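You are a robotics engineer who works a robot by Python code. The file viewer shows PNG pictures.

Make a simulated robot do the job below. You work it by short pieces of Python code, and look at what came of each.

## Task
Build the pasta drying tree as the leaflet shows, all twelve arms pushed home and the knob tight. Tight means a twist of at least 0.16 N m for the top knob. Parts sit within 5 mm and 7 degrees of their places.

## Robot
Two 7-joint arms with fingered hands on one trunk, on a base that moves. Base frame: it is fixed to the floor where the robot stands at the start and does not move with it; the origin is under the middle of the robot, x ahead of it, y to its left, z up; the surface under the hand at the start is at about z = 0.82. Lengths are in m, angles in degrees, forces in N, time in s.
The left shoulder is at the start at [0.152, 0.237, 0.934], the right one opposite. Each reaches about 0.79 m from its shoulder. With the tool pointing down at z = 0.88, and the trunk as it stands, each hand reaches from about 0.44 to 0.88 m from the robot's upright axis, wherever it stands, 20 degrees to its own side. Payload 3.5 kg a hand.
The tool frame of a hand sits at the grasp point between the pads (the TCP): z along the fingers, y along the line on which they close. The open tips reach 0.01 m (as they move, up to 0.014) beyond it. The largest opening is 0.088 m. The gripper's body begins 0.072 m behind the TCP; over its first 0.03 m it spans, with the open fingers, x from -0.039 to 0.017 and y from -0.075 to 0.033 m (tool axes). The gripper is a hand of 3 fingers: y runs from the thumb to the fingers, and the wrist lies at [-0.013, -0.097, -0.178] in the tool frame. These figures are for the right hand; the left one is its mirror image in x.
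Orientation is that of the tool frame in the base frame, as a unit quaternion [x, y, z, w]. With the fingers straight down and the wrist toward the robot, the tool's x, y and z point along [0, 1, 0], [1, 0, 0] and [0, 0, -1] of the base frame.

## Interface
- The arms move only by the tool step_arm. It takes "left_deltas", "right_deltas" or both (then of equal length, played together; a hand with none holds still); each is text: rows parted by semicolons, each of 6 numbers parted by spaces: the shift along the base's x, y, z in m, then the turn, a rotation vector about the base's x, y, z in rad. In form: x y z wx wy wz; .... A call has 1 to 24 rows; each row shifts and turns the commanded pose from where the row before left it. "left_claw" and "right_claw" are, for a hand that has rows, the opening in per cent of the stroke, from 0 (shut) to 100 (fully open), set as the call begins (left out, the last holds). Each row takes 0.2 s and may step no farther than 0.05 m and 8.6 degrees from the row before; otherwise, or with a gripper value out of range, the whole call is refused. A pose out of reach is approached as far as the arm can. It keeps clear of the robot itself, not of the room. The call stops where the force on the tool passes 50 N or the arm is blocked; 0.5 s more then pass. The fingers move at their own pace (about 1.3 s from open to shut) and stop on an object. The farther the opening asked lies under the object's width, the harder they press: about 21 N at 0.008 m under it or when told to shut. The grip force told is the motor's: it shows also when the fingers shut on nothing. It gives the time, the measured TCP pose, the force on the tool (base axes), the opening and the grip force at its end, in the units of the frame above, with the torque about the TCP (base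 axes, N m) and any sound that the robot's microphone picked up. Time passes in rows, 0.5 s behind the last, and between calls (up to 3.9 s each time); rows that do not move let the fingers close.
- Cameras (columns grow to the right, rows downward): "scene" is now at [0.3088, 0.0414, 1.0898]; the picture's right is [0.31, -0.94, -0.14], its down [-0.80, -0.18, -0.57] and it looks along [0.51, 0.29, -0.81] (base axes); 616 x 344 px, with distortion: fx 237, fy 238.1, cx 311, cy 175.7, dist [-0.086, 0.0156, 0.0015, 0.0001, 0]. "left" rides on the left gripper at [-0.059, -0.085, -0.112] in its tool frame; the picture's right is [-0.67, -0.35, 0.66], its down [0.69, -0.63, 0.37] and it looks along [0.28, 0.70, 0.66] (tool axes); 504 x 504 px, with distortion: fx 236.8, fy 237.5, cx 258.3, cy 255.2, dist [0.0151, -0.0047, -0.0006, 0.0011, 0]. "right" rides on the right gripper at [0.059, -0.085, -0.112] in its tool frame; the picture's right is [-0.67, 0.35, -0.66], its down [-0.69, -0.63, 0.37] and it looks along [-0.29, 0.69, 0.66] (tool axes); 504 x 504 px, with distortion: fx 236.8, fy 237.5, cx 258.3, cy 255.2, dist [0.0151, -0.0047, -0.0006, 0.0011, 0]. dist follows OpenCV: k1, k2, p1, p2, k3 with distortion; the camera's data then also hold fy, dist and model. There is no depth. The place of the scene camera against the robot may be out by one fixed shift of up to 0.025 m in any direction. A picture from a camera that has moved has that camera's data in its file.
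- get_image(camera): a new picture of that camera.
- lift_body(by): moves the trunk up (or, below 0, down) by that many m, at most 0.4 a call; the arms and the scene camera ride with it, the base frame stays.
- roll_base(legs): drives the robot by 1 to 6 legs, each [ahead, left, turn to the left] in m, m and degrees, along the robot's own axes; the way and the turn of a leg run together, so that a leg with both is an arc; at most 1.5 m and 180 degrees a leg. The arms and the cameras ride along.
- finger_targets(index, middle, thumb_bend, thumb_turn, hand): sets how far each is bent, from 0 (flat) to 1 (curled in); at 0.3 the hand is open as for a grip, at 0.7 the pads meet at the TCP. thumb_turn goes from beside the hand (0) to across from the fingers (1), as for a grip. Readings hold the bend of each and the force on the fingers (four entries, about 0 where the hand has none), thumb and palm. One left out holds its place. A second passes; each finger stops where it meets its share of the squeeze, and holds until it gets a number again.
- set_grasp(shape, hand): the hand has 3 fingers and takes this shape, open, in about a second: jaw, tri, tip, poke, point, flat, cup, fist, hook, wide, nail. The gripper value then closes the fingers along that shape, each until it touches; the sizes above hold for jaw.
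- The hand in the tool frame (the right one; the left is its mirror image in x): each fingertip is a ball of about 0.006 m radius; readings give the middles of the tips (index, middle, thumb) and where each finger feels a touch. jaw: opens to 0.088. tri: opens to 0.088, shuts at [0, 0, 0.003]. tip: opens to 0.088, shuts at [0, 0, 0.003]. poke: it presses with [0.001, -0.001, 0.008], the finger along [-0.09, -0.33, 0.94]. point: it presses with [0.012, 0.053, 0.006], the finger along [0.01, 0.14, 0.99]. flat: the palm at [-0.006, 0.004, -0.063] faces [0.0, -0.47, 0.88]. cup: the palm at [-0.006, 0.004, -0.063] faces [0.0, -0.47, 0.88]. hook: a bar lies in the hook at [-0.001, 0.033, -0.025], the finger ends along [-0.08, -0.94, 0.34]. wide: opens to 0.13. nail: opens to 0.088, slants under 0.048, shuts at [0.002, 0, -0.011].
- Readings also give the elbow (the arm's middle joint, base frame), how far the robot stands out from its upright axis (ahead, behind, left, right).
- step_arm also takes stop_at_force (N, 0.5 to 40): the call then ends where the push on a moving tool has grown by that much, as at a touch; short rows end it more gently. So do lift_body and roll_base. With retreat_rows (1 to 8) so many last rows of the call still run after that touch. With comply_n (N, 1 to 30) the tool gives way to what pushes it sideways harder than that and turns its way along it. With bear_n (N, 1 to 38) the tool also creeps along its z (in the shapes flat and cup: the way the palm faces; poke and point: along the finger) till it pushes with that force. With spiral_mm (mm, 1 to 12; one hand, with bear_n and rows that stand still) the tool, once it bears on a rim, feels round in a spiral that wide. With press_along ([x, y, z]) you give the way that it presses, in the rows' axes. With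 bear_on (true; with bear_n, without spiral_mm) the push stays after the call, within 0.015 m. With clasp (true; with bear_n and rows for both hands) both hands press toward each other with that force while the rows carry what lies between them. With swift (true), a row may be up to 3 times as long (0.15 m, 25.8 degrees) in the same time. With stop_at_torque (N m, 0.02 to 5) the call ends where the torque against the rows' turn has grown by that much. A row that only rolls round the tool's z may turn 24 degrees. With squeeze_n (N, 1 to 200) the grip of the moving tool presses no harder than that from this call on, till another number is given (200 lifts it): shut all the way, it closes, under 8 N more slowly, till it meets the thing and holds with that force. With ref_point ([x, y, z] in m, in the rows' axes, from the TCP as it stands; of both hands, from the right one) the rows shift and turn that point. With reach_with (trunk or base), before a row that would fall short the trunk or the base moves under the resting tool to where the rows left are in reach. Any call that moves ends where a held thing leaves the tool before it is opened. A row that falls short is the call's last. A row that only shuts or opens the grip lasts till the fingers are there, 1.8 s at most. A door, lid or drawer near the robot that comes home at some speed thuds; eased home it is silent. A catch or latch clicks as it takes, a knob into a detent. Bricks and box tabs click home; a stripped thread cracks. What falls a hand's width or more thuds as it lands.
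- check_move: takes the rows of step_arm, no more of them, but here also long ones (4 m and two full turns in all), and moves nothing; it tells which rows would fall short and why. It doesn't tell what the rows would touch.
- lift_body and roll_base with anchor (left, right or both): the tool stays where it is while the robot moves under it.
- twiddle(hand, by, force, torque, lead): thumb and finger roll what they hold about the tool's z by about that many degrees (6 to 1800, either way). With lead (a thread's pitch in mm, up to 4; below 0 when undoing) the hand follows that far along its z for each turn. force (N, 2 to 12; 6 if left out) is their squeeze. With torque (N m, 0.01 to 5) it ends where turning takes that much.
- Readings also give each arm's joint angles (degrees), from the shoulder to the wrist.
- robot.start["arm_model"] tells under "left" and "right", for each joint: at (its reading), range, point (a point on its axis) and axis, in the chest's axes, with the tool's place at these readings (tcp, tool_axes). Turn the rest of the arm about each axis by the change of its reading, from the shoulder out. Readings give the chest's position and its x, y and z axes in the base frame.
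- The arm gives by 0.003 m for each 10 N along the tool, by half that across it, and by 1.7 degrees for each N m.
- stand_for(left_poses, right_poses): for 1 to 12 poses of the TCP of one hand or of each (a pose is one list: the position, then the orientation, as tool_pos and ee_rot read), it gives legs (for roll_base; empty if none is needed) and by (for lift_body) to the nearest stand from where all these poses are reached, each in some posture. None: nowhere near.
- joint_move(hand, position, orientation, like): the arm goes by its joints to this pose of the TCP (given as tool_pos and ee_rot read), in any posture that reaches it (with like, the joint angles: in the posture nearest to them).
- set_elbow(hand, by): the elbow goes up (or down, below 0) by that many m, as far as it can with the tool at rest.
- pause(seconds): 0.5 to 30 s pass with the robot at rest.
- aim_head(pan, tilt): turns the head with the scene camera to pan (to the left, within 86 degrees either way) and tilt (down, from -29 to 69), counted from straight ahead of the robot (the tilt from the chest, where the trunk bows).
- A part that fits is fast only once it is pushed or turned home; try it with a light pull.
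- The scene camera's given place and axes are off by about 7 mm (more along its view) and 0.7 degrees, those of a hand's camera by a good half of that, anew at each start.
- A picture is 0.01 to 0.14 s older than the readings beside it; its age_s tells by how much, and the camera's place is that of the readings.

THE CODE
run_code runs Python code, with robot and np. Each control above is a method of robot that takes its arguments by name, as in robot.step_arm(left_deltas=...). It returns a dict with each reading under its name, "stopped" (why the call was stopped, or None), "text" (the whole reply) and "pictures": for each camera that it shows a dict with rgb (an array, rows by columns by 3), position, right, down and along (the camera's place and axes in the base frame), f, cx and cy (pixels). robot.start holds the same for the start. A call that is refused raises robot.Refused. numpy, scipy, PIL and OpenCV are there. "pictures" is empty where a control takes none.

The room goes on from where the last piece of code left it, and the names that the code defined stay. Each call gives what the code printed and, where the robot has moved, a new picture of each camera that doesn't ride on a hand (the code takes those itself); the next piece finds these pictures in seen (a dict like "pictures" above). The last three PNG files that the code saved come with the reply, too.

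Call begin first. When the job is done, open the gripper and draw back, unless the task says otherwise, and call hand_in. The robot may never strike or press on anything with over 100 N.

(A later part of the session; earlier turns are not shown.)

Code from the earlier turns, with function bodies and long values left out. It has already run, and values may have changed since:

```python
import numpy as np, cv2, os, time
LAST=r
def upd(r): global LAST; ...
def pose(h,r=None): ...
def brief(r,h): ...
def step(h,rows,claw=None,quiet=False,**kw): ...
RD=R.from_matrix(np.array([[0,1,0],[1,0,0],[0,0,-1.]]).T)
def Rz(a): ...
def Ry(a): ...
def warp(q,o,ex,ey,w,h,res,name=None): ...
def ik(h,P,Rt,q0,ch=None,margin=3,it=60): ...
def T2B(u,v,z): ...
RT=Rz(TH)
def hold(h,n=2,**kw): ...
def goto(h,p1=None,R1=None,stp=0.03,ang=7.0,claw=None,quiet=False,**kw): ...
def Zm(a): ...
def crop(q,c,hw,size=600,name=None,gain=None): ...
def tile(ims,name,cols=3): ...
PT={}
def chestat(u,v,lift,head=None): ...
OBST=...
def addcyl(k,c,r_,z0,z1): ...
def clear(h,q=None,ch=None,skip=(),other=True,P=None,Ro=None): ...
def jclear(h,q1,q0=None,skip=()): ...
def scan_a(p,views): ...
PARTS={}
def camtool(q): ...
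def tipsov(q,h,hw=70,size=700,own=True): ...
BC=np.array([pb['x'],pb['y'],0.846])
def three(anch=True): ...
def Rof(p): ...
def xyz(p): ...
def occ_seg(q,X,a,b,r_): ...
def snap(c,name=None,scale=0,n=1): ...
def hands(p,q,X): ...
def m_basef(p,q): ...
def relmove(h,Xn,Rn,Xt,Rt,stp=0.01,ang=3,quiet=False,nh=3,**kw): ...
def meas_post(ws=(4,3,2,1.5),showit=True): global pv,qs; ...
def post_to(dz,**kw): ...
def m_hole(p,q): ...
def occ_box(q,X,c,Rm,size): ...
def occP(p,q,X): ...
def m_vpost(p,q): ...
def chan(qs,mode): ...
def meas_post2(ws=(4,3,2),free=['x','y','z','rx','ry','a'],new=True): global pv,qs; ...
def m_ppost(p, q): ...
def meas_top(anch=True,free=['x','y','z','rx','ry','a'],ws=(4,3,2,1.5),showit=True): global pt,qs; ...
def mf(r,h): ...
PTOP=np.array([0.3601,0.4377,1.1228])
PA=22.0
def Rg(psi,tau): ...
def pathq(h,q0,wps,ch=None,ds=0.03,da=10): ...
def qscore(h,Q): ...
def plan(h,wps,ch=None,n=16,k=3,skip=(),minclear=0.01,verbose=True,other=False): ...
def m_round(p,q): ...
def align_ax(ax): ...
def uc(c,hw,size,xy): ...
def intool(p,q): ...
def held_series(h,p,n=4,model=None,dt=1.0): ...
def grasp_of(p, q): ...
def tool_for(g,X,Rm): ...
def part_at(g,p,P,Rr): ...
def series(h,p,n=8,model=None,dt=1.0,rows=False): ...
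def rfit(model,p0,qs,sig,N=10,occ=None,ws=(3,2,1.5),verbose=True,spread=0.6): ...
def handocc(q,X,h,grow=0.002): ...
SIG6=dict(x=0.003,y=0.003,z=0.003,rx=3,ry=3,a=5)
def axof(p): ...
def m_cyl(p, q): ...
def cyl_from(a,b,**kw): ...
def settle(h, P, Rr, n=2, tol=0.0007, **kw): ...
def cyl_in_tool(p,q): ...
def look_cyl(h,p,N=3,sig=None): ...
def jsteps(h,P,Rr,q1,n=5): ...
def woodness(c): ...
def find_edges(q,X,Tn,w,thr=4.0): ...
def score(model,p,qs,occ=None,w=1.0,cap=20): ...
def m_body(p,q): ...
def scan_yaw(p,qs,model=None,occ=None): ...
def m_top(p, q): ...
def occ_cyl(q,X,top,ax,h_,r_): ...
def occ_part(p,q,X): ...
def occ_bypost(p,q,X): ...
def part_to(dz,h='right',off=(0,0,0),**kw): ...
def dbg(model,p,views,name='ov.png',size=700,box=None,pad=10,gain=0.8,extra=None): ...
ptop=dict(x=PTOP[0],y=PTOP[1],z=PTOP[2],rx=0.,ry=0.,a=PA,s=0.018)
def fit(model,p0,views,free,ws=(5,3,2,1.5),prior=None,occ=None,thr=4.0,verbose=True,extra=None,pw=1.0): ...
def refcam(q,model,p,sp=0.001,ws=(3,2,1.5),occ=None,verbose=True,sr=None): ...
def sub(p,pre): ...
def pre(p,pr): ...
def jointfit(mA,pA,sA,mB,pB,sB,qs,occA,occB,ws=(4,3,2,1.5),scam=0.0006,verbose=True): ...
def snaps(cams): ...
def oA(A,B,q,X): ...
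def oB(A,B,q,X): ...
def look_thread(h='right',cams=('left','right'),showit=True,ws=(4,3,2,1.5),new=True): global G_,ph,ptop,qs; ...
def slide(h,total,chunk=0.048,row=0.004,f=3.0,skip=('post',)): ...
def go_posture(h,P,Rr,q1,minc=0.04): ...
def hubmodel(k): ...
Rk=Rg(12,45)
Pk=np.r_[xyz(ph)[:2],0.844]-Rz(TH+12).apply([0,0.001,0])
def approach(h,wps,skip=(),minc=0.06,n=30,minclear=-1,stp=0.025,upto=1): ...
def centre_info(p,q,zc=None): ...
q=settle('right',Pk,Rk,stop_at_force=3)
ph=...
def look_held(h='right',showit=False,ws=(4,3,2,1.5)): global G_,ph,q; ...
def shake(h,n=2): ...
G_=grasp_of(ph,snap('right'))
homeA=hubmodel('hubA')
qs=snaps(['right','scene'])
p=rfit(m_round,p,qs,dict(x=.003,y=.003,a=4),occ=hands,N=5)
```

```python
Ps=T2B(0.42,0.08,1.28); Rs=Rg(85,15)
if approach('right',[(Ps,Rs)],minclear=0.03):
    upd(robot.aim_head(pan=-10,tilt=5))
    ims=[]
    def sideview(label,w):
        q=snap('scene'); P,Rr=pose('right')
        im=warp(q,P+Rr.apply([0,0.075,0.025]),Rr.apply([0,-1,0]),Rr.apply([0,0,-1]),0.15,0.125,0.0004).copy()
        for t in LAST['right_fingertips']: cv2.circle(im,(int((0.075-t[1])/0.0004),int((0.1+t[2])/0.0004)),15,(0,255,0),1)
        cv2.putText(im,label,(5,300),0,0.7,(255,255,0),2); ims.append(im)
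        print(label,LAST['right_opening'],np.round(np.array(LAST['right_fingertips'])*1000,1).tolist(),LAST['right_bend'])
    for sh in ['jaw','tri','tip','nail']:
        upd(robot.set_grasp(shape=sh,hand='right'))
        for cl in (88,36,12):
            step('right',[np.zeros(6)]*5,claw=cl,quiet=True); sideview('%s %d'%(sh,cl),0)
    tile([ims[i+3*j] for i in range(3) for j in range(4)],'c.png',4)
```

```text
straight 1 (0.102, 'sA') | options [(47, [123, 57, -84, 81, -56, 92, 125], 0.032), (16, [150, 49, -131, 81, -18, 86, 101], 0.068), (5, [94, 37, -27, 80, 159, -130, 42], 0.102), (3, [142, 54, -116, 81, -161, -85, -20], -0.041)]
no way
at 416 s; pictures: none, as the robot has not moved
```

```python
r=goto('right',T2B(0.46,-0.02,1.08),Rg(12,30),quiet=True)
Ps=T2B(0.42,0.08,1.26); Rs=Rg(85,15)
if approach('right',[(Ps,Rs)],minclear=0.03,minc=0.05):
    upd(robot.aim_head(pan=-10,tilt=5))
    ims=[]
    def sideview(label,w):
        q=snap('scene'); P,Rr=pose('right')
        im=warp(q,P+Rr.apply([0,0.075,0.025]),Rr.apply([0,-1,0]),Rr.apply([0,0,-1]),0.15,0.125,0.0004).copy()
        for t in LAST['right_fingertips']: cv2.circle(im,(int((0.075-t[1])/0.0004),int((0.1+t[2])/0.0004)),15,(0,255,0),1)
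        cv2.putText(im,label,(5,300),0,0.7,(255,255,0),2); ims.append(im)
        print(label,LAST['right_opening'],np.round(np.array(LAST['right_fingertips'])*1000,1).tolist(),LAST['right_bend'])
    for sh in ['jaw','tri','tip','nail']:
        upd(robot.set_grasp(shape=sh,hand='right'))
        for cl in (88,36,12):
            step('right',[np.zeros(6)]*5,claw=cl,quiet=True); sideview('%s %d'%(sh,cl),0)
    tile([ims[i+3*j] for i in range(3) for j in range(4)],'c.png',4)
```

```text
straight 1 (0.188, 'post') | options [(39, [100, 49, -49, 83, -88, 107, 133], 0.182), (17, [87, 28, -15, 82, -139, 147, 119], 0.19), (4, [100, 49, -48, 83, 160, -108, 22], 0.18), (4, [154, -11, 143, 83, 16, 160, 12], 0.19)]
right [102.8, 51.2, -51.7, 84.4, -83.8, 105.2, 134.3] None
jaw 88 0.0796 [[4.2, 40.7, 5.1], [-8.9, 44.8, 3.2], [-0.2, -45.7, 3.2]] [0.36, 0.35, 0.34, 0.98]
jaw 36 0.0305 [[4.7, 21.8, 3.9], [-8.7, 22.4, 2.8], [-0.2, -21.5, 3.0]] [0.55, 0.56, 0.56, 1.0]
jaw 12 0.0098 [[5.1, 10.7, 4.8], [-9.3, 11.0, 3.3], [0.3, -11.5, 1.4]] [0.65, 0.65, 0.65, 1.0]
tri 88 0.0778 [[7.7, 43.8, 3.6], [-7.3, 44.2, 3.2], [-0.4, -46.0, 3.1]] [0.35, 0.35, 0.34, 0.98]
tri 36 0.0305 [[7.8, 21.7, 3.6], [-7.5, 22.0, 2.3], [0.3, -23.4, 2.9]] [0.55, 0.55, 0.56, 1.0]
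tri 12 0.012 [[7.5, 11.3, 2.6], [-7.3, 10.3, 2.8], [-0.7, -11.6, 2.6]] [0.65, 0.65, 0.64, 1.0]
tip 88 0.0781 [[-0.4, 40.7, 3.8], [-7.9, -3.1, -40.0], [0.0, -46.6, 2.0]] [0.36, 0.93, 0.36, 0.98]
tip 36 0.0312 [[0.4, 22.3, 4.2], [-6.7, -3.1, -39.1], [-0.4, -23.2, 2.7]] [0.54, 0.93, 0.55, 1.0]
tip 12 0.0086 [[1.5, 10.6, 3.5], [-6.7, -3.1, -39.1], [-0.2, -12.0, 2.9]] [0.63, 0.93, 0.66, 1.0]
nail 88 0.0785 [[-0.5, 44.4, 3.5], [-6.7, -3.1, -39.1], [-0.1, -46.7, 3.0]] [0.34, 0.93, 0.33, 0.97]
nail 36 0.0329 [[1.3, 21.7, -11.5], [-6.8, -2.7, -40.0], [0.5, -23.4, -11.8]] [0.65, 0.93, 0.45, 1.0]
nail 12 0.0101 [[2.5, 10.9, -10.2], [-6.8, -2.7, -40.0], [2.1, -12.3, -11.0]] [0.73, 0.93, 0.5, 1.0]
at 448 s; pictures: scene, c.png
```

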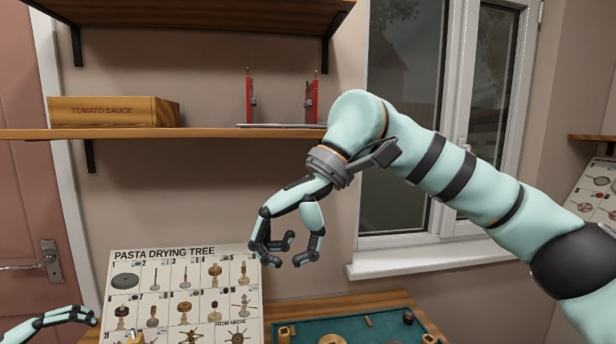

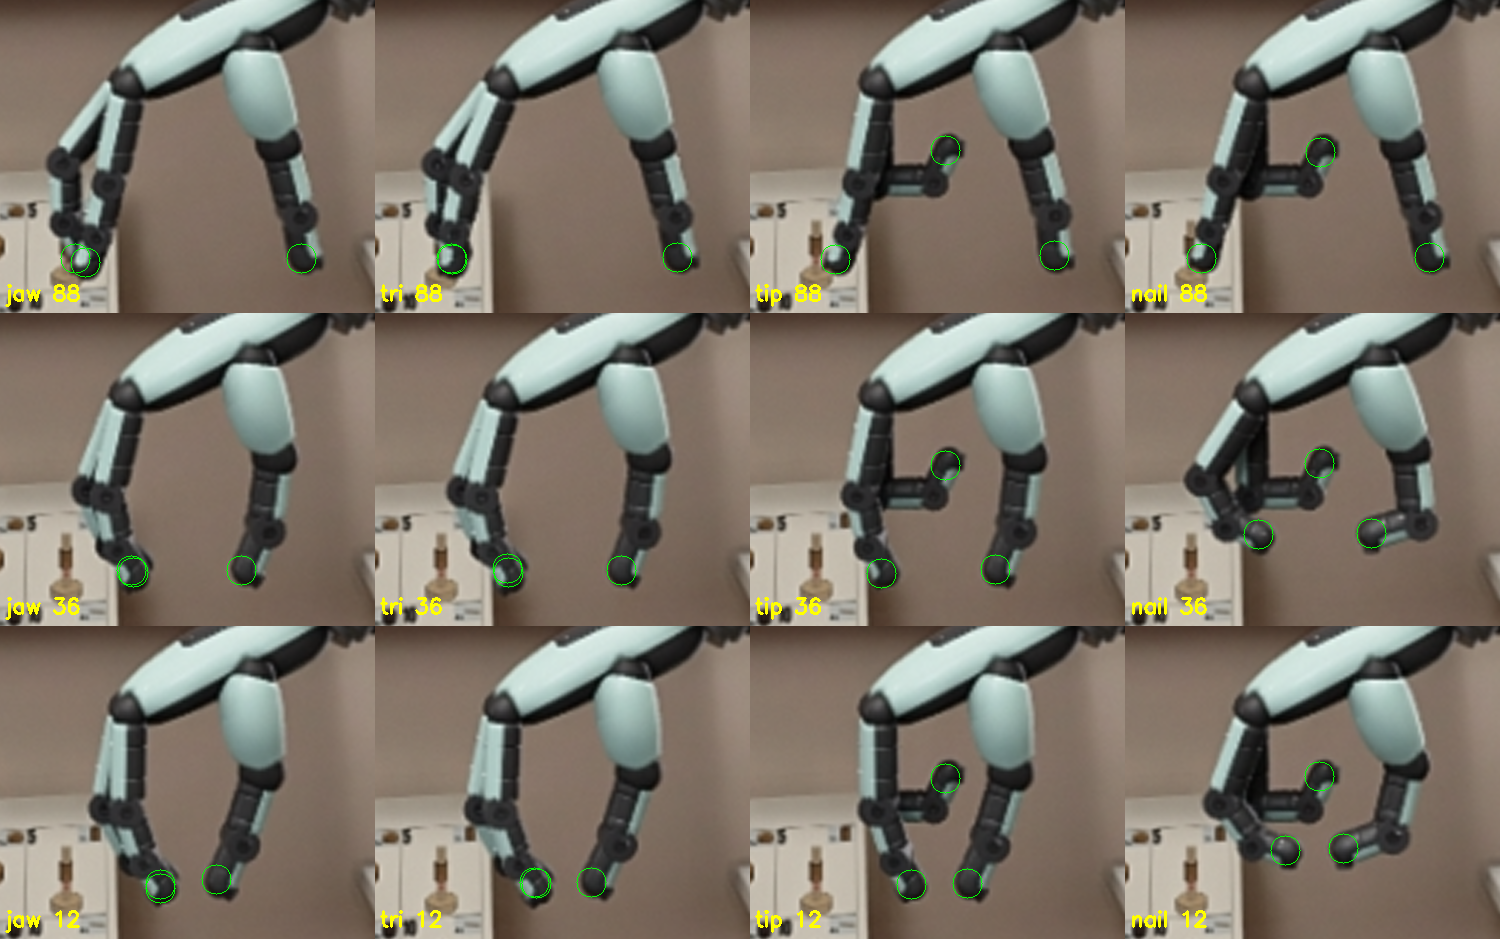

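```python
upd(robot.set_grasp(shape='tri',hand='right')); print(LAST['right_opening'],LAST['right_fingertips'])
for u,v in [(0,0.13),(0,0.3)]:
  for lift in (0.2,0.3,0.38):
    row=[]
    for psi in (-56,-40,34,48):
        o=plan('right',[(PTOP+[0,0,0.06],Rg(psi,0)),(PTOP-[0,0,0.04],Rg(psi,0))],chestat(u,v,lift),n=14,k=1,skip=('post',),verbose=False)
        row.append((round(o[0][0]),int(o[0][1][0][5])) if o else None)
    print(u,v,lift,row)
ph=hubmodel('hubA'); Rk=Rg(12,0); Pk=np.r_[xyz(ph)[:2],0.8487]
o=plan('right',[(Pk+[0,0,0.2],Rk),(Pk,Rk),(Pk+[0,0,0.2],Rk),(T2B(0.5,0.17,1.19),Rg(34,0)),(PTOP+[0,0,0.06],Rg(34,0)),(PTOP-[0,0,0.04],Rg(34,0))],skip=('hubA','table','post'),n=30,k=3,minclear=-1)
```

```text
0.08 [[0.0061, 0.0471, 0.0027], [-0.0076, 0.0462, 0.0045], [0.0012, -0.0476, 0.0022]]
0 0.13 0.2 [None, (1, 123), (38, -96), (39, -92)]
0 0.13 0.3 [None, None, (27, 49), (29, -81)]
0 0.13 0.38 [None, None, (18, -62), (18, -59)]
0 0.3 0.2 [(13, 95), (20, -97), (30, -52), (51, -100)]
0 0.3 0.3 [(17, 128), (38, 98), (35, -124), (55, -76)]
0 0.3 0.38 [(15, 117), (14, -149), (37, -38), (52, -50)]
    16 [102, 44, -88, 82, -125, 67, -143] -> [114, 18, -84, 79, -121, 70, -140] (0.02, 'sA') ('jpath', (0.106, 'shelf'))
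    1 [66, -12, 16, 81, 126, 121, 134] -> [73, -22, -13, 77, 138, 126, 149] (0.02, 'sA') ('jpath', (0.094, 'shelf'))
    1 [134, 28, -144, 81, 130, -23, 52] -> [140, 12, -119, 78, 125, -36, 63] (0.02, 'sA') ('jpath', (0.13, 'other'))
at 449 s; pictures: scene
```

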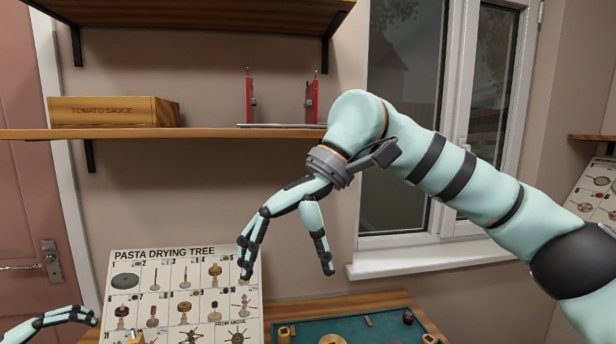

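```python
r=step('right',[np.zeros(6)]*6,claw=100,quiet=True); print(r['right_opening'],r['right_fingertips'])
def planback(h,wps,**kw):
    o=plan(h,wps[::-1],verbose=False,**kw); out=[(s,Q[::-1],cl) for s,Q,cl in o]
    for s,Q,cl in out: print('   ',round(s),Q[0].round().astype(int).tolist(),'->',Q[-1].round().astype(int).tolist(),cl,'jpath',jclear(h,Q[0]))
    return out
for pk,pl in [(12,34),(22,44)]:
    Rk=Rg(pk,0)
    o=planback('right',[(Pk+[0,0,0.22],Rk),(Pk,Rk),(Pk+[0,0,0.15],Rk),(T2B(0.5,0.15,1.19),Rg(pl,0)),(PTOP+[0,0,0.06],Rg(pl,0)),(PTOP-[0,0,0.04],Rg(pl,0))],skip=('hubA','table','post'),n=50,k=3,minclear=-1)
    o=plan('right',[(Pk+[0,0,0.22],Rk),(Pk,Rk)],skip=('hubA','table','post'),n=40,k=3,minclear=-1)
```

```text
0.088 [[0.0073, 0.0485, 0.0024], [-0.0069, 0.0488, 0.0039], [-0.0001, -0.0497, 0.0015]]
    41 [110, 45, -97, 82, 99, -61, 72] -> [121, 18, -93, 79, 103, -61, 77] (0.018, 'handleL') jpath (0.07, 'shelf')
    33 [80, 35, -46, 81, 82, -99, 72] -> [94, 10, -57, 78, 84, -98, 79] (0.018, 'handleL') jpath (0.017, 'shelf')
    22 [70, 19, -22, 80, 69, -117, 66] -> [83, -1, -39, 78, 74, -114, 75] (0.018, 'handleL') jpath (0.003, 'shelf')
    52 [93, 43, -70, 81, 90, -81, 74] -> [74, 32, -77, 72, 62, -60, 73] (0.008, 'rack') ('jpath', (0.036, 'shelf'))
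    41 [71, 21, -24, 80, 70, -116, 67] -> [53, 18, -35, 71, 45, -79, 53] (0.008, 'rack') ('jpath', (0.003, 'shelf'))
    36 [115, 44, -105, 82, 101, -56, 71] -> [93, 31, -111, 72, 70, -39, 86] (0.008, 'rack') ('jpath', (0.082, 'shelf'))
    39 [87, 42, -61, 80, 90, -82, 59] -> [101, 16, -67, 78, 92, -81, 65] (0.011, 'handleL') jpath (0.027, 'shelf')
    21 [69, 17, -16, 79, 70, -116, 53] -> [81, -2, -34, 77, 74, -112, 61] (0.011, 'handleL') jpath (-0.002, 'shelf')
    3 [120, 43, -115, 80, -90, 42, -151] -> [128, 18, -105, 78, -88, 44, -146] (0.011, 'handleL') jpath (0.107, 'shelf')
    51 [102, 46, -86, 81, 99, -63, 58] -> [82, 35, -92, 71, 71, -43, 62] (0.006, 'handleL') ('jpath', (0.054, 'shelf'))
    51 [87, 42, -60, 80, 90, -83, 59] -> [68, 32, -66, 71, 64, -58, 53] (0.006, 'handleL') ('jpath', (0.026, 'shelf'))
    50 [80, 37, -48, 80, 86, -92, 59] -> [62, 28, -55, 70, 60, -65, 49] (0.006, 'handleL') ('jpath', (0.017, 'shelf'))
at 451 s; pictures: scene
```

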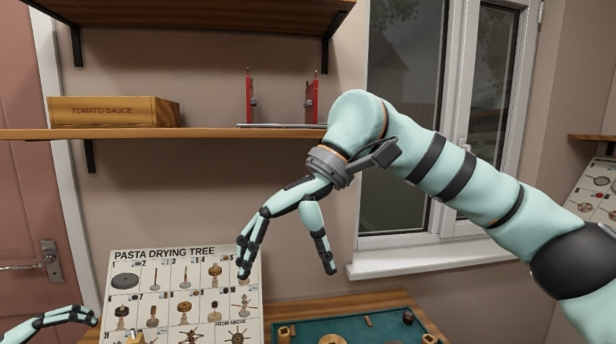

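```python
r=goto('right',T2B(0.47,0.02,1.08),Rg(60,10),quiet=True)
Rk=Rg(14,0); q1,e=ik('right',Pk+[0,0,0.2],Rk,[100,44,-82,82,95,-70,72]); print(q1,e,jclear('right',q1))
upd(robot.aim_head(pan=5,tilt=30))
if go_posture('right',Pk+[0,0,0.2],Rk,q1,0.05):
    r=goto('right',Pk+[0,0,0.03],Rk,stp=0.02); hold('right',3)
    q=settle('right',Pk+[0,0,0.022],Rk,n=1)
    ph=hubmodel('hubA'); ph=fit(m_round,ph,[q],['x','y','z','a'],ws=(4,3,2,1.5),occ=hands,prior=dict(x=(ph['x'],.002),y=(ph['y'],.002),z=(ph['z'],.001),a=(ph['a'],2))); dbg(m_round,ph,[q],size=600)
    def centre_info(p,q):
        P,Rr=camtool(q); ax=Rof(p)[:,2]; c=xyz(p); yv=Rr.apply([0,1,0]); yv=yv-ax*(yv@ax); yv/=np.linalg.norm(yv); wv=np.cross(yv,ax); wv*=np.sign(wv@Rr.apply([1,0,1]))
        tips=P+Rr.apply(np.array(LAST[q['cam']+'_fingertips']))-c; a=Rr.inv().apply(ax)
        print('tips (w,y,over top) mm',[(np.array([t@wv,t@yv,t@ax])*1000).round(1).tolist() for t in tips],'tilt',np.degrees(a[:2]).round(1),LAST[q['cam']+'_finger forces'])
        return np.array([[t@wv,t@yv,t@ax] for t in tips]),wv,yv
    T_,wv,yv=centre_info(ph,q)
```

```text
[ 98.3474  44.2603 -83.1832  81.6071  91.1955 -68.7049  70.9574] 7.0587172868530326e-06 (0.112, 'shelf')
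right [98.7, 45.2, -83.0, 83.2, 91.2, -69.0, 71.8] None
right pos [0.5642 0.2523 0.8809] F [-0.1, 0.7, -0.4] T [-0.02, -0.03, 0.03] open 0.088 gf 0.1 J [82.4, 36.3, -86.7, 76.2, 68.3, -56.2, 75.9] stop None
   >> right joints allow a turn about the tool's z of: [80.0, -70.0]
   T [0.6153 0.0581 0.8809] err mm [0.4 1.2 2.2] deg [-0.4 -0.2 -0.4]
settle right [ 1.   0.2 -0.5] [-0.1 -0.  -0.3]
{'x': 0.5642, 'y': 0.251, 'z': 0.8526, 'a': -1.5468}
   n,inl [(68, 59)] med [0.26]
tips (w,y,over top) mm [[8.0, 47.4, 16.4], [-6.2, 47.7, 14.9], [0.3, -52.0, 17.5]] tilt [0.1 0. ] [0.0, 0.0, 0.0, 0.1, 0.0, 0.0]
at 462 s; pictures: scene, ov.png
```

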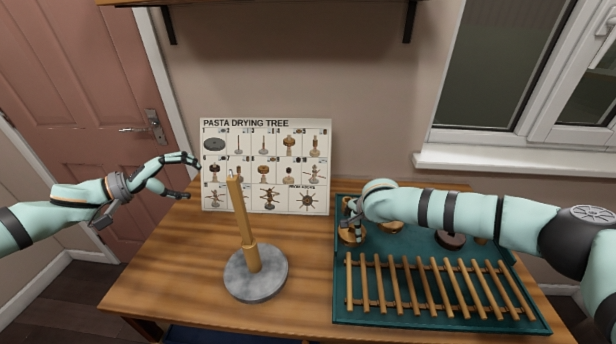

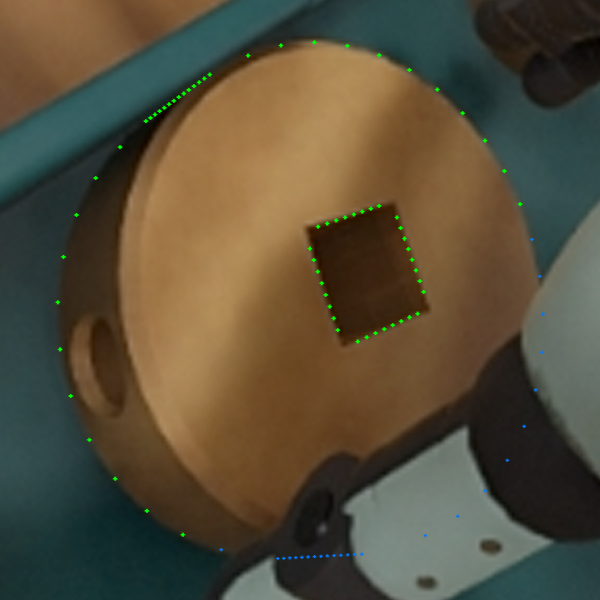

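```python
def centre_move(T_,wv,yv,depth):
    fw=(T_[0]+T_[1])/2; m=(fw+T_[2])/2
    return -m[0]*wv-m[1]*yv+np.array([0,0,-depth-m[2]])
d=centre_move(T_,wv,yv,0.007); print(d)
r=step('right',[[d[0],d[1],0,0,0,0]]+[np.zeros(6)]+[[0,0,d[2]/6,0,0,0]]*6+[np.zeros(6)]*2,stop_at_force=3)
G_=grasp_of(ph,snap('right')); T_,wv,yv=look_held()
r=step('right',[np.zeros(6)]*6,claw=0,squeeze_n=10); look_held()
r=step('right',[np.r_[RT.apply([0,-0.002,0.002]),0,0,0]]*4+[np.zeros(6)]*2); look_held()
shake('right'); look_held(showit=True); print(LAST.get('right_touch'))
```

```text
[ 0.0021  0.0007 -0.0236]
right pos [0.565  0.2506 0.8465] F [0.1, -0.1, 0.6] T [-0.02, -0.01, 0.0] open 0.088 gf 0.0 J [78.9, 34.1, -86.9, 72.5, 64.6, -52.3, 74.4] stop None
   >> left_mean force: [-0.27, -0.03, -0.45] | right_mean force: [0.16, -0.08, 0.46] | right joints allow a turn about the tool's z of: [80.0, -20.0]
[(54, 51)] [-0.5  0.4 -3.6] tips (w,y,over top) mm [[6.3, 49.3, -7.6], [-7.9, 49.7, -9.1], [-1.4, -50.1, -7.4]] tilt [0.3 0.6] [0.1, 0.0, 0.0, 0.0, 0.1, 0.0]
right pos [0.5652 0.2506 0.8464] F [1.6, -0.8, -0.7] T [0.03, -0.01, -0.04] open 0.0724 gf 10.5 J [78.9, 34.1, -86.9, 72.5, 64.5, -52.3, 74.4] stop None
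   >> left_mean force: [0.12, -0.1, 0.32] | right_mean force: [0.06, -0.05, 0.04] | right_touch: [[0.0083, 0.0392, -0.0005], [-0.0055, 0.0386, 0.0033], [0.0004, -0.0383, -0.0042]] | right joints allow a turn about the tool's z of: [80.0, -20.0]
[(46, 41)] [-0.2  0.4 -3. ] tips (w,y,over top) mm [[7.0, 42.9, -8.5], [-7.5, 42.7, -7.8], [-1.4, -43.6, -7.9]] tilt [0.1 0.4] [5.7, 5.0, 0.0, 0.0, 10.8, 0.0]
right pos [0.5677 0.2423 0.855 ] F [0.6, -0.3, -1.2] T [0.03, 0.0, -0.02] open 0.0706 gf 9.6 J [79.3, 36.0, -86.6, 74.2, 65.5, -52.7, 73.8] stop None
   >> left_mean force: [-0.48, 0.34, -0.33] | right_mean force: [-0.19, 0.32, -0.83] | right_touch: [[0.008, 0.0397, -0.0005], [-0.0057, 0.0379, 0.0038], [0.0011, -0.0397, -0.0015]] | right joints allow a turn about the tool's z of: [80.0, -20.0]
[(50, 46)] [ 0.4  0.8 -3.9] tips (w,y,over top) mm [[5.6, 43.0, -9.0], [-8.1, 42.7, -8.0], [-0.4, -44.1, -8.1]] tilt [-0.7  0.6] [6.1, 4.9, 0.0, 0.1, 11.1, 0.0]
[(52, 49)] [-1.4  0.1 -3.3] tips (w,y,over top) mm [[6.8, 42.6, -8.9], [-8.9, 42.5, -8.6], [-1.7, -42.8, -9.1]] tilt [1.1 1. ] [5.6, 5.0, 0.0, 0.0, 10.5, 0.0]
[(52, 47)] [-1.5 -0.2 -3.4] tips (w,y,over top) mm [[6.7, 42.7, -9.0], [-9.0, 42.6, -8.8], [-1.8, -42.7, -8.8]] tilt [1.4 0.7] [5.6, 5.1, 0.0, 0.0, 10.5, 0.1]
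[(52, 46)] [-1.5 -0.3 -3.4] tips (w,y,over top) mm [[6.7, 42.7, -9.1], [-9.0, 42.6, -8.9], [-1.9, -42.7, -8.8]] tilt [1.5 0.6] [5.6, 5.1, 0.0, 0.0, 10.5, 0.1]
[[0.0062, 0.0381, -0.0018], [-0.0073, 0.0382, 0.0029], [0.0004, -0.0412, -0.0032]]
at 474 s; pictures: scene, ov.png
```

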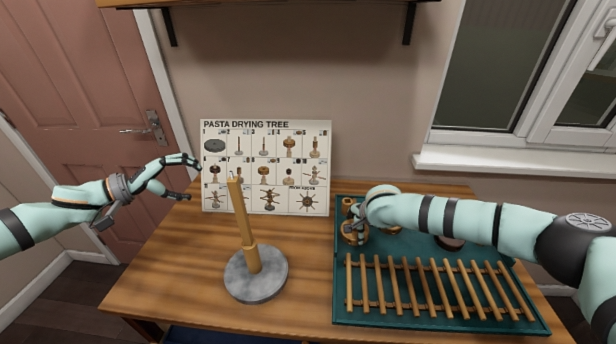

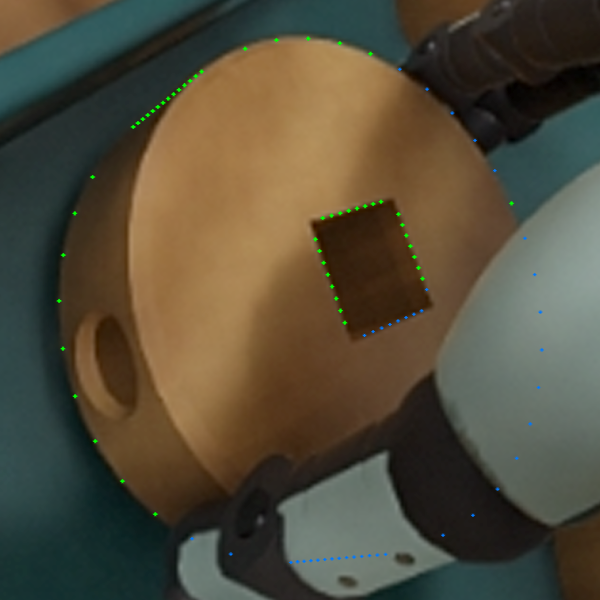

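```python
OBST.pop('hubA'); RPART=0.04
def carry_to_post(h='right',mid=(0.50,0.16)):
    global ph
    P,Rr=pose(h)
    r=goto(h,P+[0,0,0.10],stp=0.01,quiet=True)
    if r['bad']: return False
    hold(h); look_held(h)
    da=(ph['a']-PA+45)%90-45; aT=ph['a']-da
    A=tool_for(G_,T2B(mid[0],mid[1],PTOP[2]+ph['h']+0.045),Zm(aT))
    r=goto(h,*A,stp=0.012,ang=3,quiet=True)
    if r['bad']: return False
    hold(h); look_held(h); print(LAST[h+'_joint angles'])
    r=goto(h,*tool_for(G_,PTOP+[0,0,ph['h']+0.035],Zm(aT)),stp=0.01,quiet=True); hold(h,3)
    return not r['bad']
if carry_to_post():
    upd(robot.aim_head(pan=22,tilt=25)); upd(robot.pause(seconds=0.5))
    ptop['L']=0.17
    e,da=look_thread(cams=('left','right','scene'))
```

```text
[(52, 51)] [-1.   0.  -3.2] tips (w,y,over top) mm [[6.5, 42.7, -9.2], [-9.2, 42.6, -8.9], [-2.0, -42.7, -8.8]] tilt [0.9 0.6] [5.6, 4.9, 0.0, 0.0, 10.5, 0.0]
[(50, 44)] [ 1.5  1.8 22. ] tips (w,y,over top) mm [[5.3, 43.8, -8.3], [-8.0, 42.3, -9.7], [-1.0, -43.6, -9.0]] tilt [-1.4  0.4] [5.3, 5.0, 0.1, 0.0, 10.0, 0.0]
[112.6, 44.4, -72.6, 92.2, 113.0, -78.0, 60.2]
  n,inl [(152, 129), (77, 69), (144, 127)] cams [[-0.0, -0.0, 0.0], [-0.0, 0.3, 0.2], [0.0, -0.2, -0.2]]
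post [ 0.1 -0.1 -0.1] 21.7 mouth-post mm [-2.23 -0.03 33.5 ] tilt -0.65 0.2 yaw 0.42 grip [ 1.  -1.1 -6.2]
at 489 s; pictures: scene, ov.png
```

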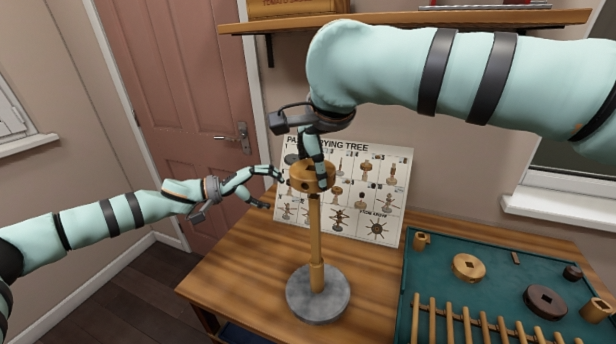

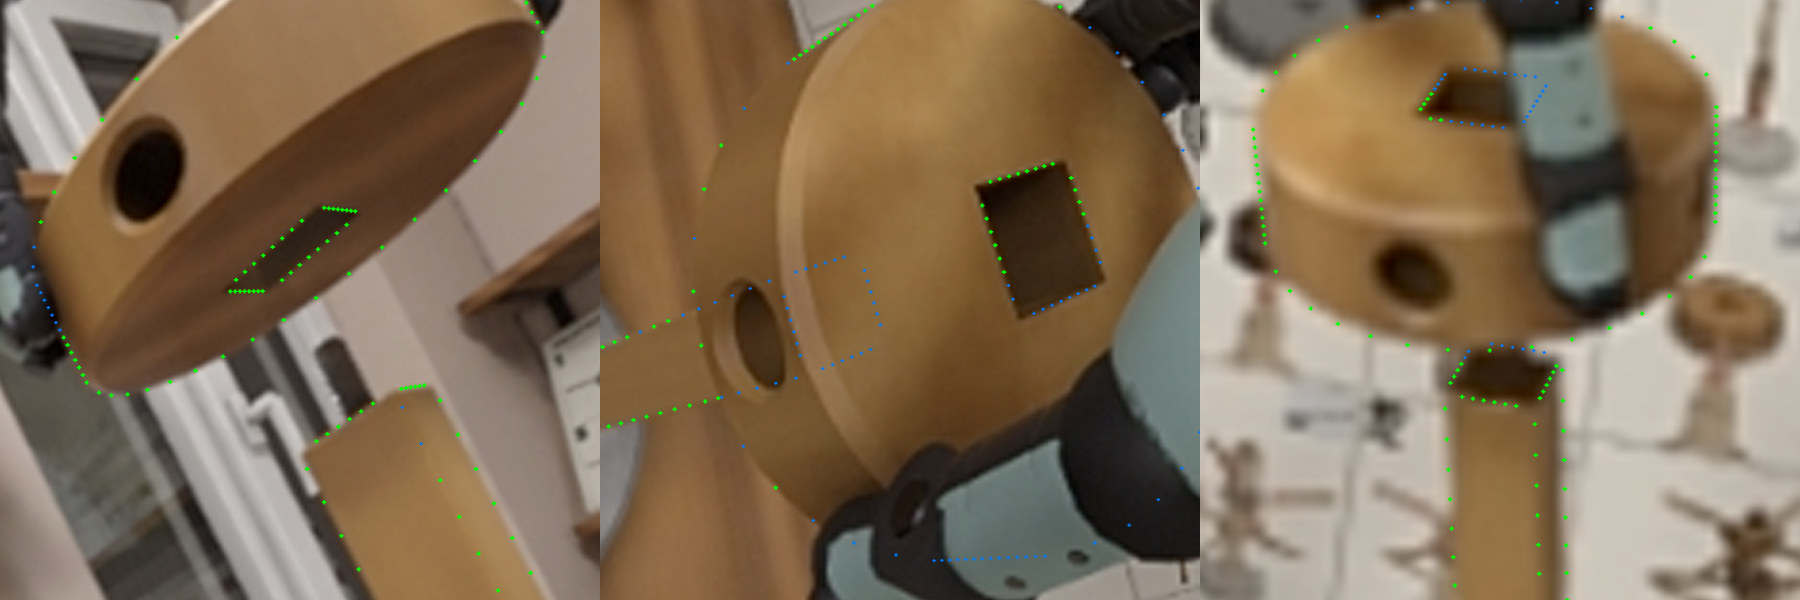

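```python
C3=('left','right','scene')
def thread(cams=C3,tries=5):
    part_to(0.018); e,da=look_thread(cams=cams,showit=False)
    part_to(0.005); e,da=look_thread(cams=cams,showit=False)
    for it in range(tries):
        if np.linalg.norm(e[:2])<0.0003 and abs(da)<0.7 and e[2]<0.0035: break
        if np.linalg.norm(e[:2])>0.004 or abs(da)>5: print('odd fit'); return False
        part_to(0.002); e,da=look_thread(cams=cams,showit=False)
    r=step('right',[[0,0,-0.0015,0,0,0]]*7,stop_at_force=2); hold('right',2)
    e,da=look_thread(cams=cams); return e[2]<-0.005
ok=thread(); print(ok)
```

```text
n,inl [(149, 123), (80, 73), (124, 110)] cams [[-0.0, 0.1, 0.0], [0.0, 0.1, 0.1], [0.0, -0.1, -0.0]]
post [-0.   0.1 -0.2] 21.8 mouth-post mm [ 0.22 -1.49 18.33] tilt 0.06 0.04 yaw -0.21 grip [ 1.  -1.2 -6.1]
  n,inl [(142, 120), (73, 71), (119, 108)] cams [[-0.1, 0.0, 0.1], [0.0, 0.2, 0.2], [0.1, -0.2, -0.1]]
post [ 0.  -0.1 -0.2] 21.8 mouth-post mm [ 1.12 -0.15  5.51] tilt 0.07 -0.89 yaw -0.27 grip [ 1.2 -1.2 -6.2]
  n,inl [(132, 104), (78, 63), (119, 110)] cams [[-0.0, 0.1, 0.1], [-0.1, 0.2, 0.1], [0.1, -0.3, -0.1]]
post [ 0.2 -0.1 -0.2] 21.9 mouth-post mm [-0.06  0.19  2.65] tilt -0.19 -0.09 yaw 0.51 grip [ 1.6 -1.8 -6.8]
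right pos [0.3609 0.4391 1.1332] F [-0.8, -0.1, -1.1] T [-0.01, 0.0, 0.0] open 0.0726 gf 10.3 J [116.7, 19.9, -78.7, 77.2, 103.6, -73.6, 69.1] stop None
   >> right_touch: [[0.0068, 0.0391, -0.0002], [-0.0051, 0.0379, 0.003], [0.0, -0.0402, -0.0032]] | right joints allow a turn about the tool's z of: [40.0, -70.0]
  n,inl [(108, 92), (74, 61), (108, 97)] cams [[0.1, 0.1, 0.0], [-0.0, -0.1, 0.0], [-0.0, -0.0, -0.0]]
post [-0.1  0.6  0. ] 21.9 mouth-post mm [ 0.01  1.   -9.48] tilt 0.19 -0.33 yaw 0.6 grip [ 1.3 -1.3 -6.2]
True
at 494 s; pictures: scene, ov.png
```

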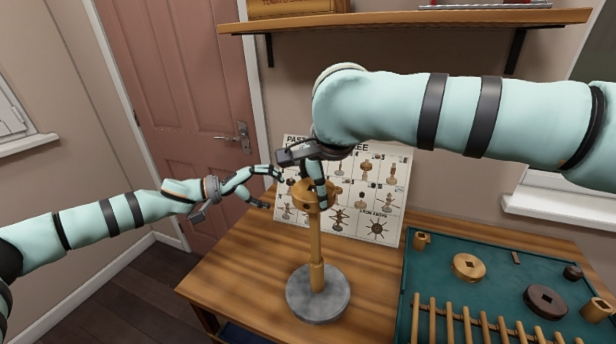

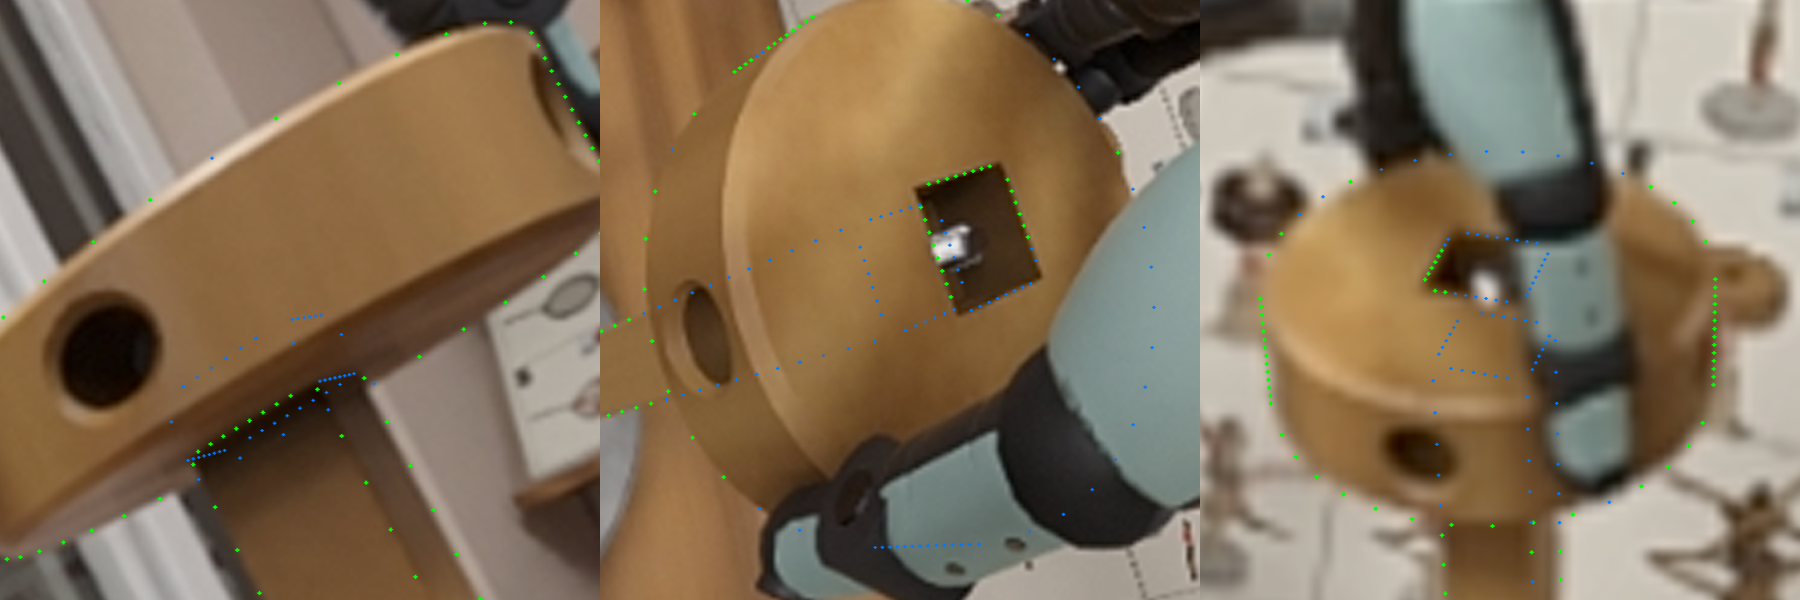

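```python
r=slide('right',pose('right')[0][2]-(PTOP[2]-0.038),row=0.003,f=2.5)
hb=camtool(snap('right'))[0][2]+0.0062-0.026; print('hub bottom',hb)
def Lg(psi,tau): return RT*Rz(psi)*RD*Ry(-tau)
for psi in (-20,0,20,40):
    Rf=Lg(psi,90); zf=Rf.apply([0,0,1]); F0=np.r_[BC[:2],hb-0.025]+zf*0.008; F1=np.r_[F0[:2],0.92]
    print(psi); plan('left',[(F0-zf*0.08,Rf),(F0,Rf),(F1,Rf),(F1-zf*0.08,Rf)],skip=('post','stack'),n=30,k=2,other=True,minclear=0)
print(LAST['left_joint angles'])
```

```text
z 1.0868 xy [0.3625 0.438 ] F [-0.03 -0.04 -0.66] 0.071 (0.061, 'other') [113, 19, -81, 80, 97, -70, 72]
  z 1.0866 xy [0.3612 0.4385] F [ 0.28 -0.05 -0.96] 0.0723 (0.06, 'other') [113, 19, -81, 80, 97, -70, 72]
hub bottom 1.0673140795367586
-20
    37 [55, 73, -68, 79, -6, 69, 134] -> [49, 58, -71, 58, -12, 81, 121] (0.018, 'other') ('jpath', (0.037, 'other'))
    36 [74, 74, -98, 79, -127, -74, -19] -> [61, 59, -97, 58, -123, -85, -22] (0.018, 'other') ('jpath', (0.04, 'other'))
0
    43 [59, 88, -85, 104, -116, -47, -50] -> [50, 72, -87, 87, -115, -58, -54] (0.021, 'other') ('jpath', (0.043, 'other'))
    26 [34, 83, -52, 104, 22, 38, 123] -> [30, 68, -57, 86, 13, 48, 114] (0.021, 'other') ('jpath', (0.037, 'other'))
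20
    29 [23, 89, -49, 124, -73, -33, -106] -> [22, 73, -59, 107, -93, -41, -96] (0.021, 'other') ('jpath', (0.052, 'other'))
    28 [61, 94, -93, 125, 87, 49, 56] -> [50, 77, -96, 107, 73, 61, 54] (0.021, 'other') ('jpath', (-0.003, 'other'))
40
    9 [-8, 31, -1, 138, 19, -34, 119] -> [-13, 25, -8, 119, 2, -6, 112] (0.025, 'other') ('jpath', (0.0, 'other'))
    9 [-8, 37, -4, 138, 9, -33, 133] -> [-13, 26, -9, 119, -13, -6, 127] (0.025, 'other') ('jpath', (0.008, 'other'))
[32.5, 83.5, -36.0, 96.3, 0.5, 37.1, 79.8]
at 499 s; pictures: scene
```

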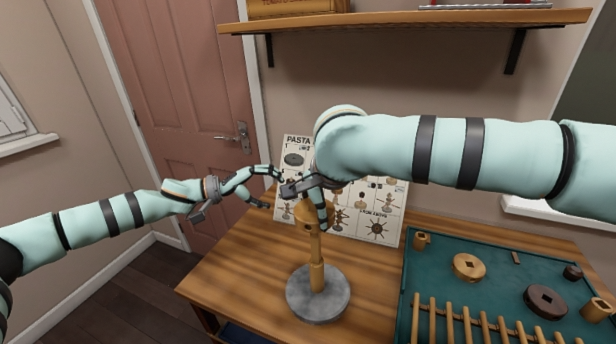

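```python
def safe_goto(h,wps,minc=0.015,skip=(),stp=0.015,ang=5,**kw):
    Q=pathq(h,LAST[h+'_joint angles'],[pose(h)]+[(np.array(a),b) for a,b in wps])
    if Q is None: print('no path'); return False
    cl=min(clear(h,qq,skip=skip) for qq in Q); print('path',round(qscore(h,Q)),cl,Q[-1].round().astype(int).tolist())
    if cl[0]<minc: return False
    for P,Rr in wps:
        r=goto(h,P,Rr,stp=stp,ang=ang,quiet=True,**kw)
        if r['bad']: return False
    return True
Rf=Lg(-10,90); zf=Rf.apply([0,0,1]); F0=np.r_[BC[:2],hb-0.025]+zf*0.008
if safe_goto('left',[(F0-zf*0.10,Rf)],minc=0.03):
    upd(robot.set_grasp(shape='tip',hand='left')); r=step('left',[np.zeros(6)]*6,claw=58); print(r['left_fingertips'])
    q=settle('left',F0-zf*0.06,Rf,n=1)
    if safe_goto('left',[(F0,Rf)],minc=0.01,skip=('post','stack'),stp=0.008,stop_at_force=2.5):
        hold('left'); qs=snaps(['left','scene']); tile([crop(qs[0],F0,150,600),crop(qs[1],F0,70,600)],'c.png'); brief(LAST,'left')
```

```text
path 40 (0.053, 'other') [46, 80, -62, 88, 4, 57, 132]
left pos [0.3465 0.5285 1.0429] F [0.6, 1.1, -0.7] T [0.0, 0.03, 0.0] open 0.0509 gf 0.1 J [45.2, 80.3, -60.9, 89.4, 4.0, 56.5, 132.0] stop None
   >> left_mean force: [-0.09, -0.05, -0.11] | right_mean force: [0.14, -0.13, -0.76] | right_touch: [[0.0073, 0.0388, 0.0002], [-0.0063, 0.038, 0.0032], [0.0008, -0.0401, -0.0022]] | left joints allow a turn about the tool's z of: [90.0, -30.0]
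[[-0.0005, 0.0308, 0.0029], [0.0085, -0.0034, -0.0401], [0.0002, -0.032, 0.0025]]
settle left [ 0.1 -0.4 -0.7] [-0.1 -0.1 -0.2]
path 40 (0.018, 'other') [45, 75, -59, 103, 13, 35, 132]
left pos [0.3606 0.4298 1.0435] F [-0.7, 1.6, 0.4] T [0.03, -0.02, 0.0] open 0.0516 gf 0.1 J [44.6, 75.6, -58.5, 104.6, 13.1, 34.4, 131.2] stop None
   >> left_mean force: [-0.71, 1.5, -0.01] | left_touch: [-, [0.0097, 0.0055, -0.0193], -] | right_mean force: [0.23, -1.14, -0.68] | right_touch: [[0.0067, 0.0378, -0.0006], [-0.0067, 0.0368, 0.0028], [-0.0008, -0.0408, -0.0017]] | left joints allow a turn about the tool's z of: [120.0, -30.0]
at 510 s; pictures: scene, c.png
```

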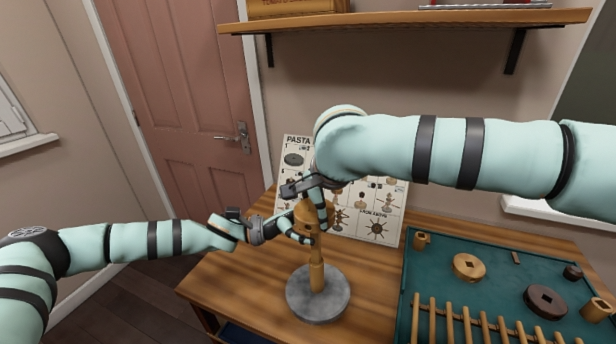

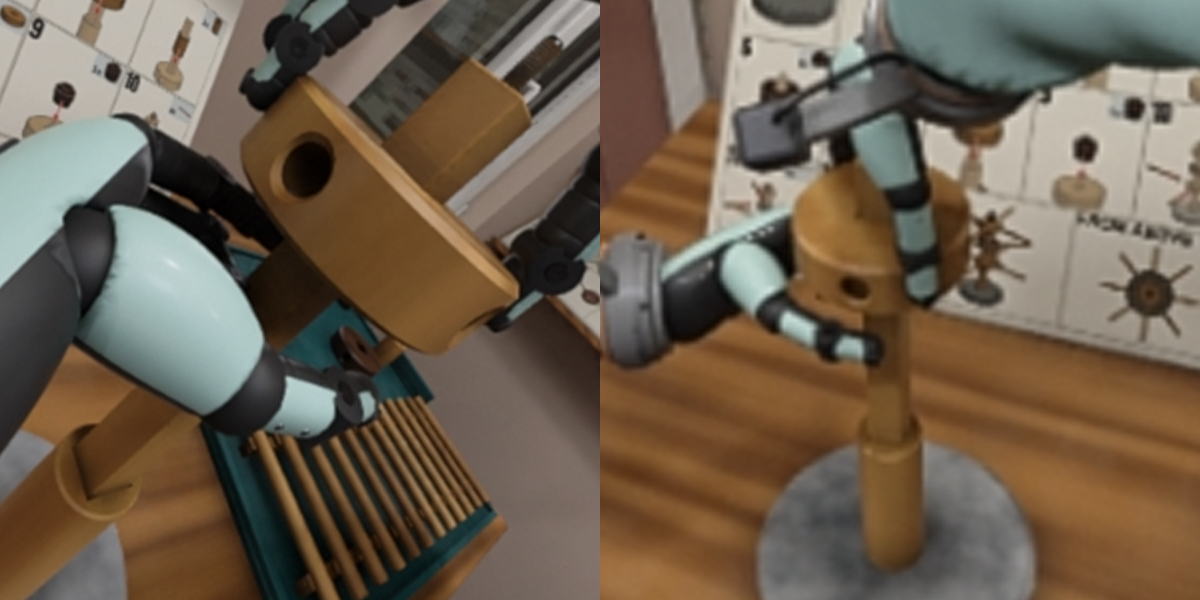

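```python
r=goto('left',F0-zf*0.085,Rf,stp=0.01,quiet=True)
upd(robot.set_grasp(shape='jaw',hand='left')); r=step('left',[np.zeros(6)]*6,claw=60,quiet=True); print(r['left_fingertips'])
Rf=Lg(-10,90)*Rz(-3); print(Rf.apply([[0,0.03,0],[0,-0.03,0]])[:,2])
if Rf.apply([0,-1,0])[2]<0: Rf=Lg(-10,90)*Rz(3)
q=settle('left',F0-zf*0.06,Rf,n=1)
if safe_goto('left',[(F0,Rf)],minc=0.01,skip=('post','stack'),stp=0.008,stop_at_force=2):
    r=step('left',[[0,0,0.002,0,0,0]]*5,stop_at_force=1.5)
    hold('left'); qs=snaps(['left','scene']); tile([crop(qs[0],F0,150,600),crop(qs[1],F0,70,600)],'c.png'); brief(LAST,'left')
```

```text
[[-0.0047, 0.0324, 0.0029], [0.0088, 0.0333, 0.0035], [-0.0002, -0.0325, 0.0022]]
[-0.0016  0.0016]
settle left [-0.7  0.3  0.3] [-0.   0.2 -0.1]
path 36 (0.02, 'other') [47, 76, -61, 104, 13, 33, 135]
left pos [0.3612 0.4298 1.0528] F [0.7, -0.3, -0.4] T [0.01, -0.03, -0.02] open 0.0517 gf 0.2 J [47.3, 77.5, -60.3, 105.9, 13.4, 32.9, 135.8] stop None
   >> right_touch: [[0.0069, 0.0373, -0.0002], [-0.0059, 0.0382, 0.0027], [0.0012, -0.0406, -0.001]] | left joints allow a turn about the tool's z of: [130.0, -30.0]
left pos [0.3615 0.4297 1.0529] F [0.0, -0.9, -0.1] T [-0.01, 0.0, 0.01] open 0.0517 gf 0.1 J [47.3, 77.5, -60.3, 105.9, 13.4, 32.9, 135.8] stop None
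   >> left_mean force: [0.19, 0.14, 0.06] | right_mean force: [0.03, 0.1, -0.51] | right_touch: [[0.0071, 0.0382, 0.0011], [-0.0071, 0.0369, 0.0027], [-0.0003, -0.0419, -0.0008]] | left joints allow a turn about the tool's z of: [130.0, -30.0]
at 522 s; pictures: scene, c.png
```

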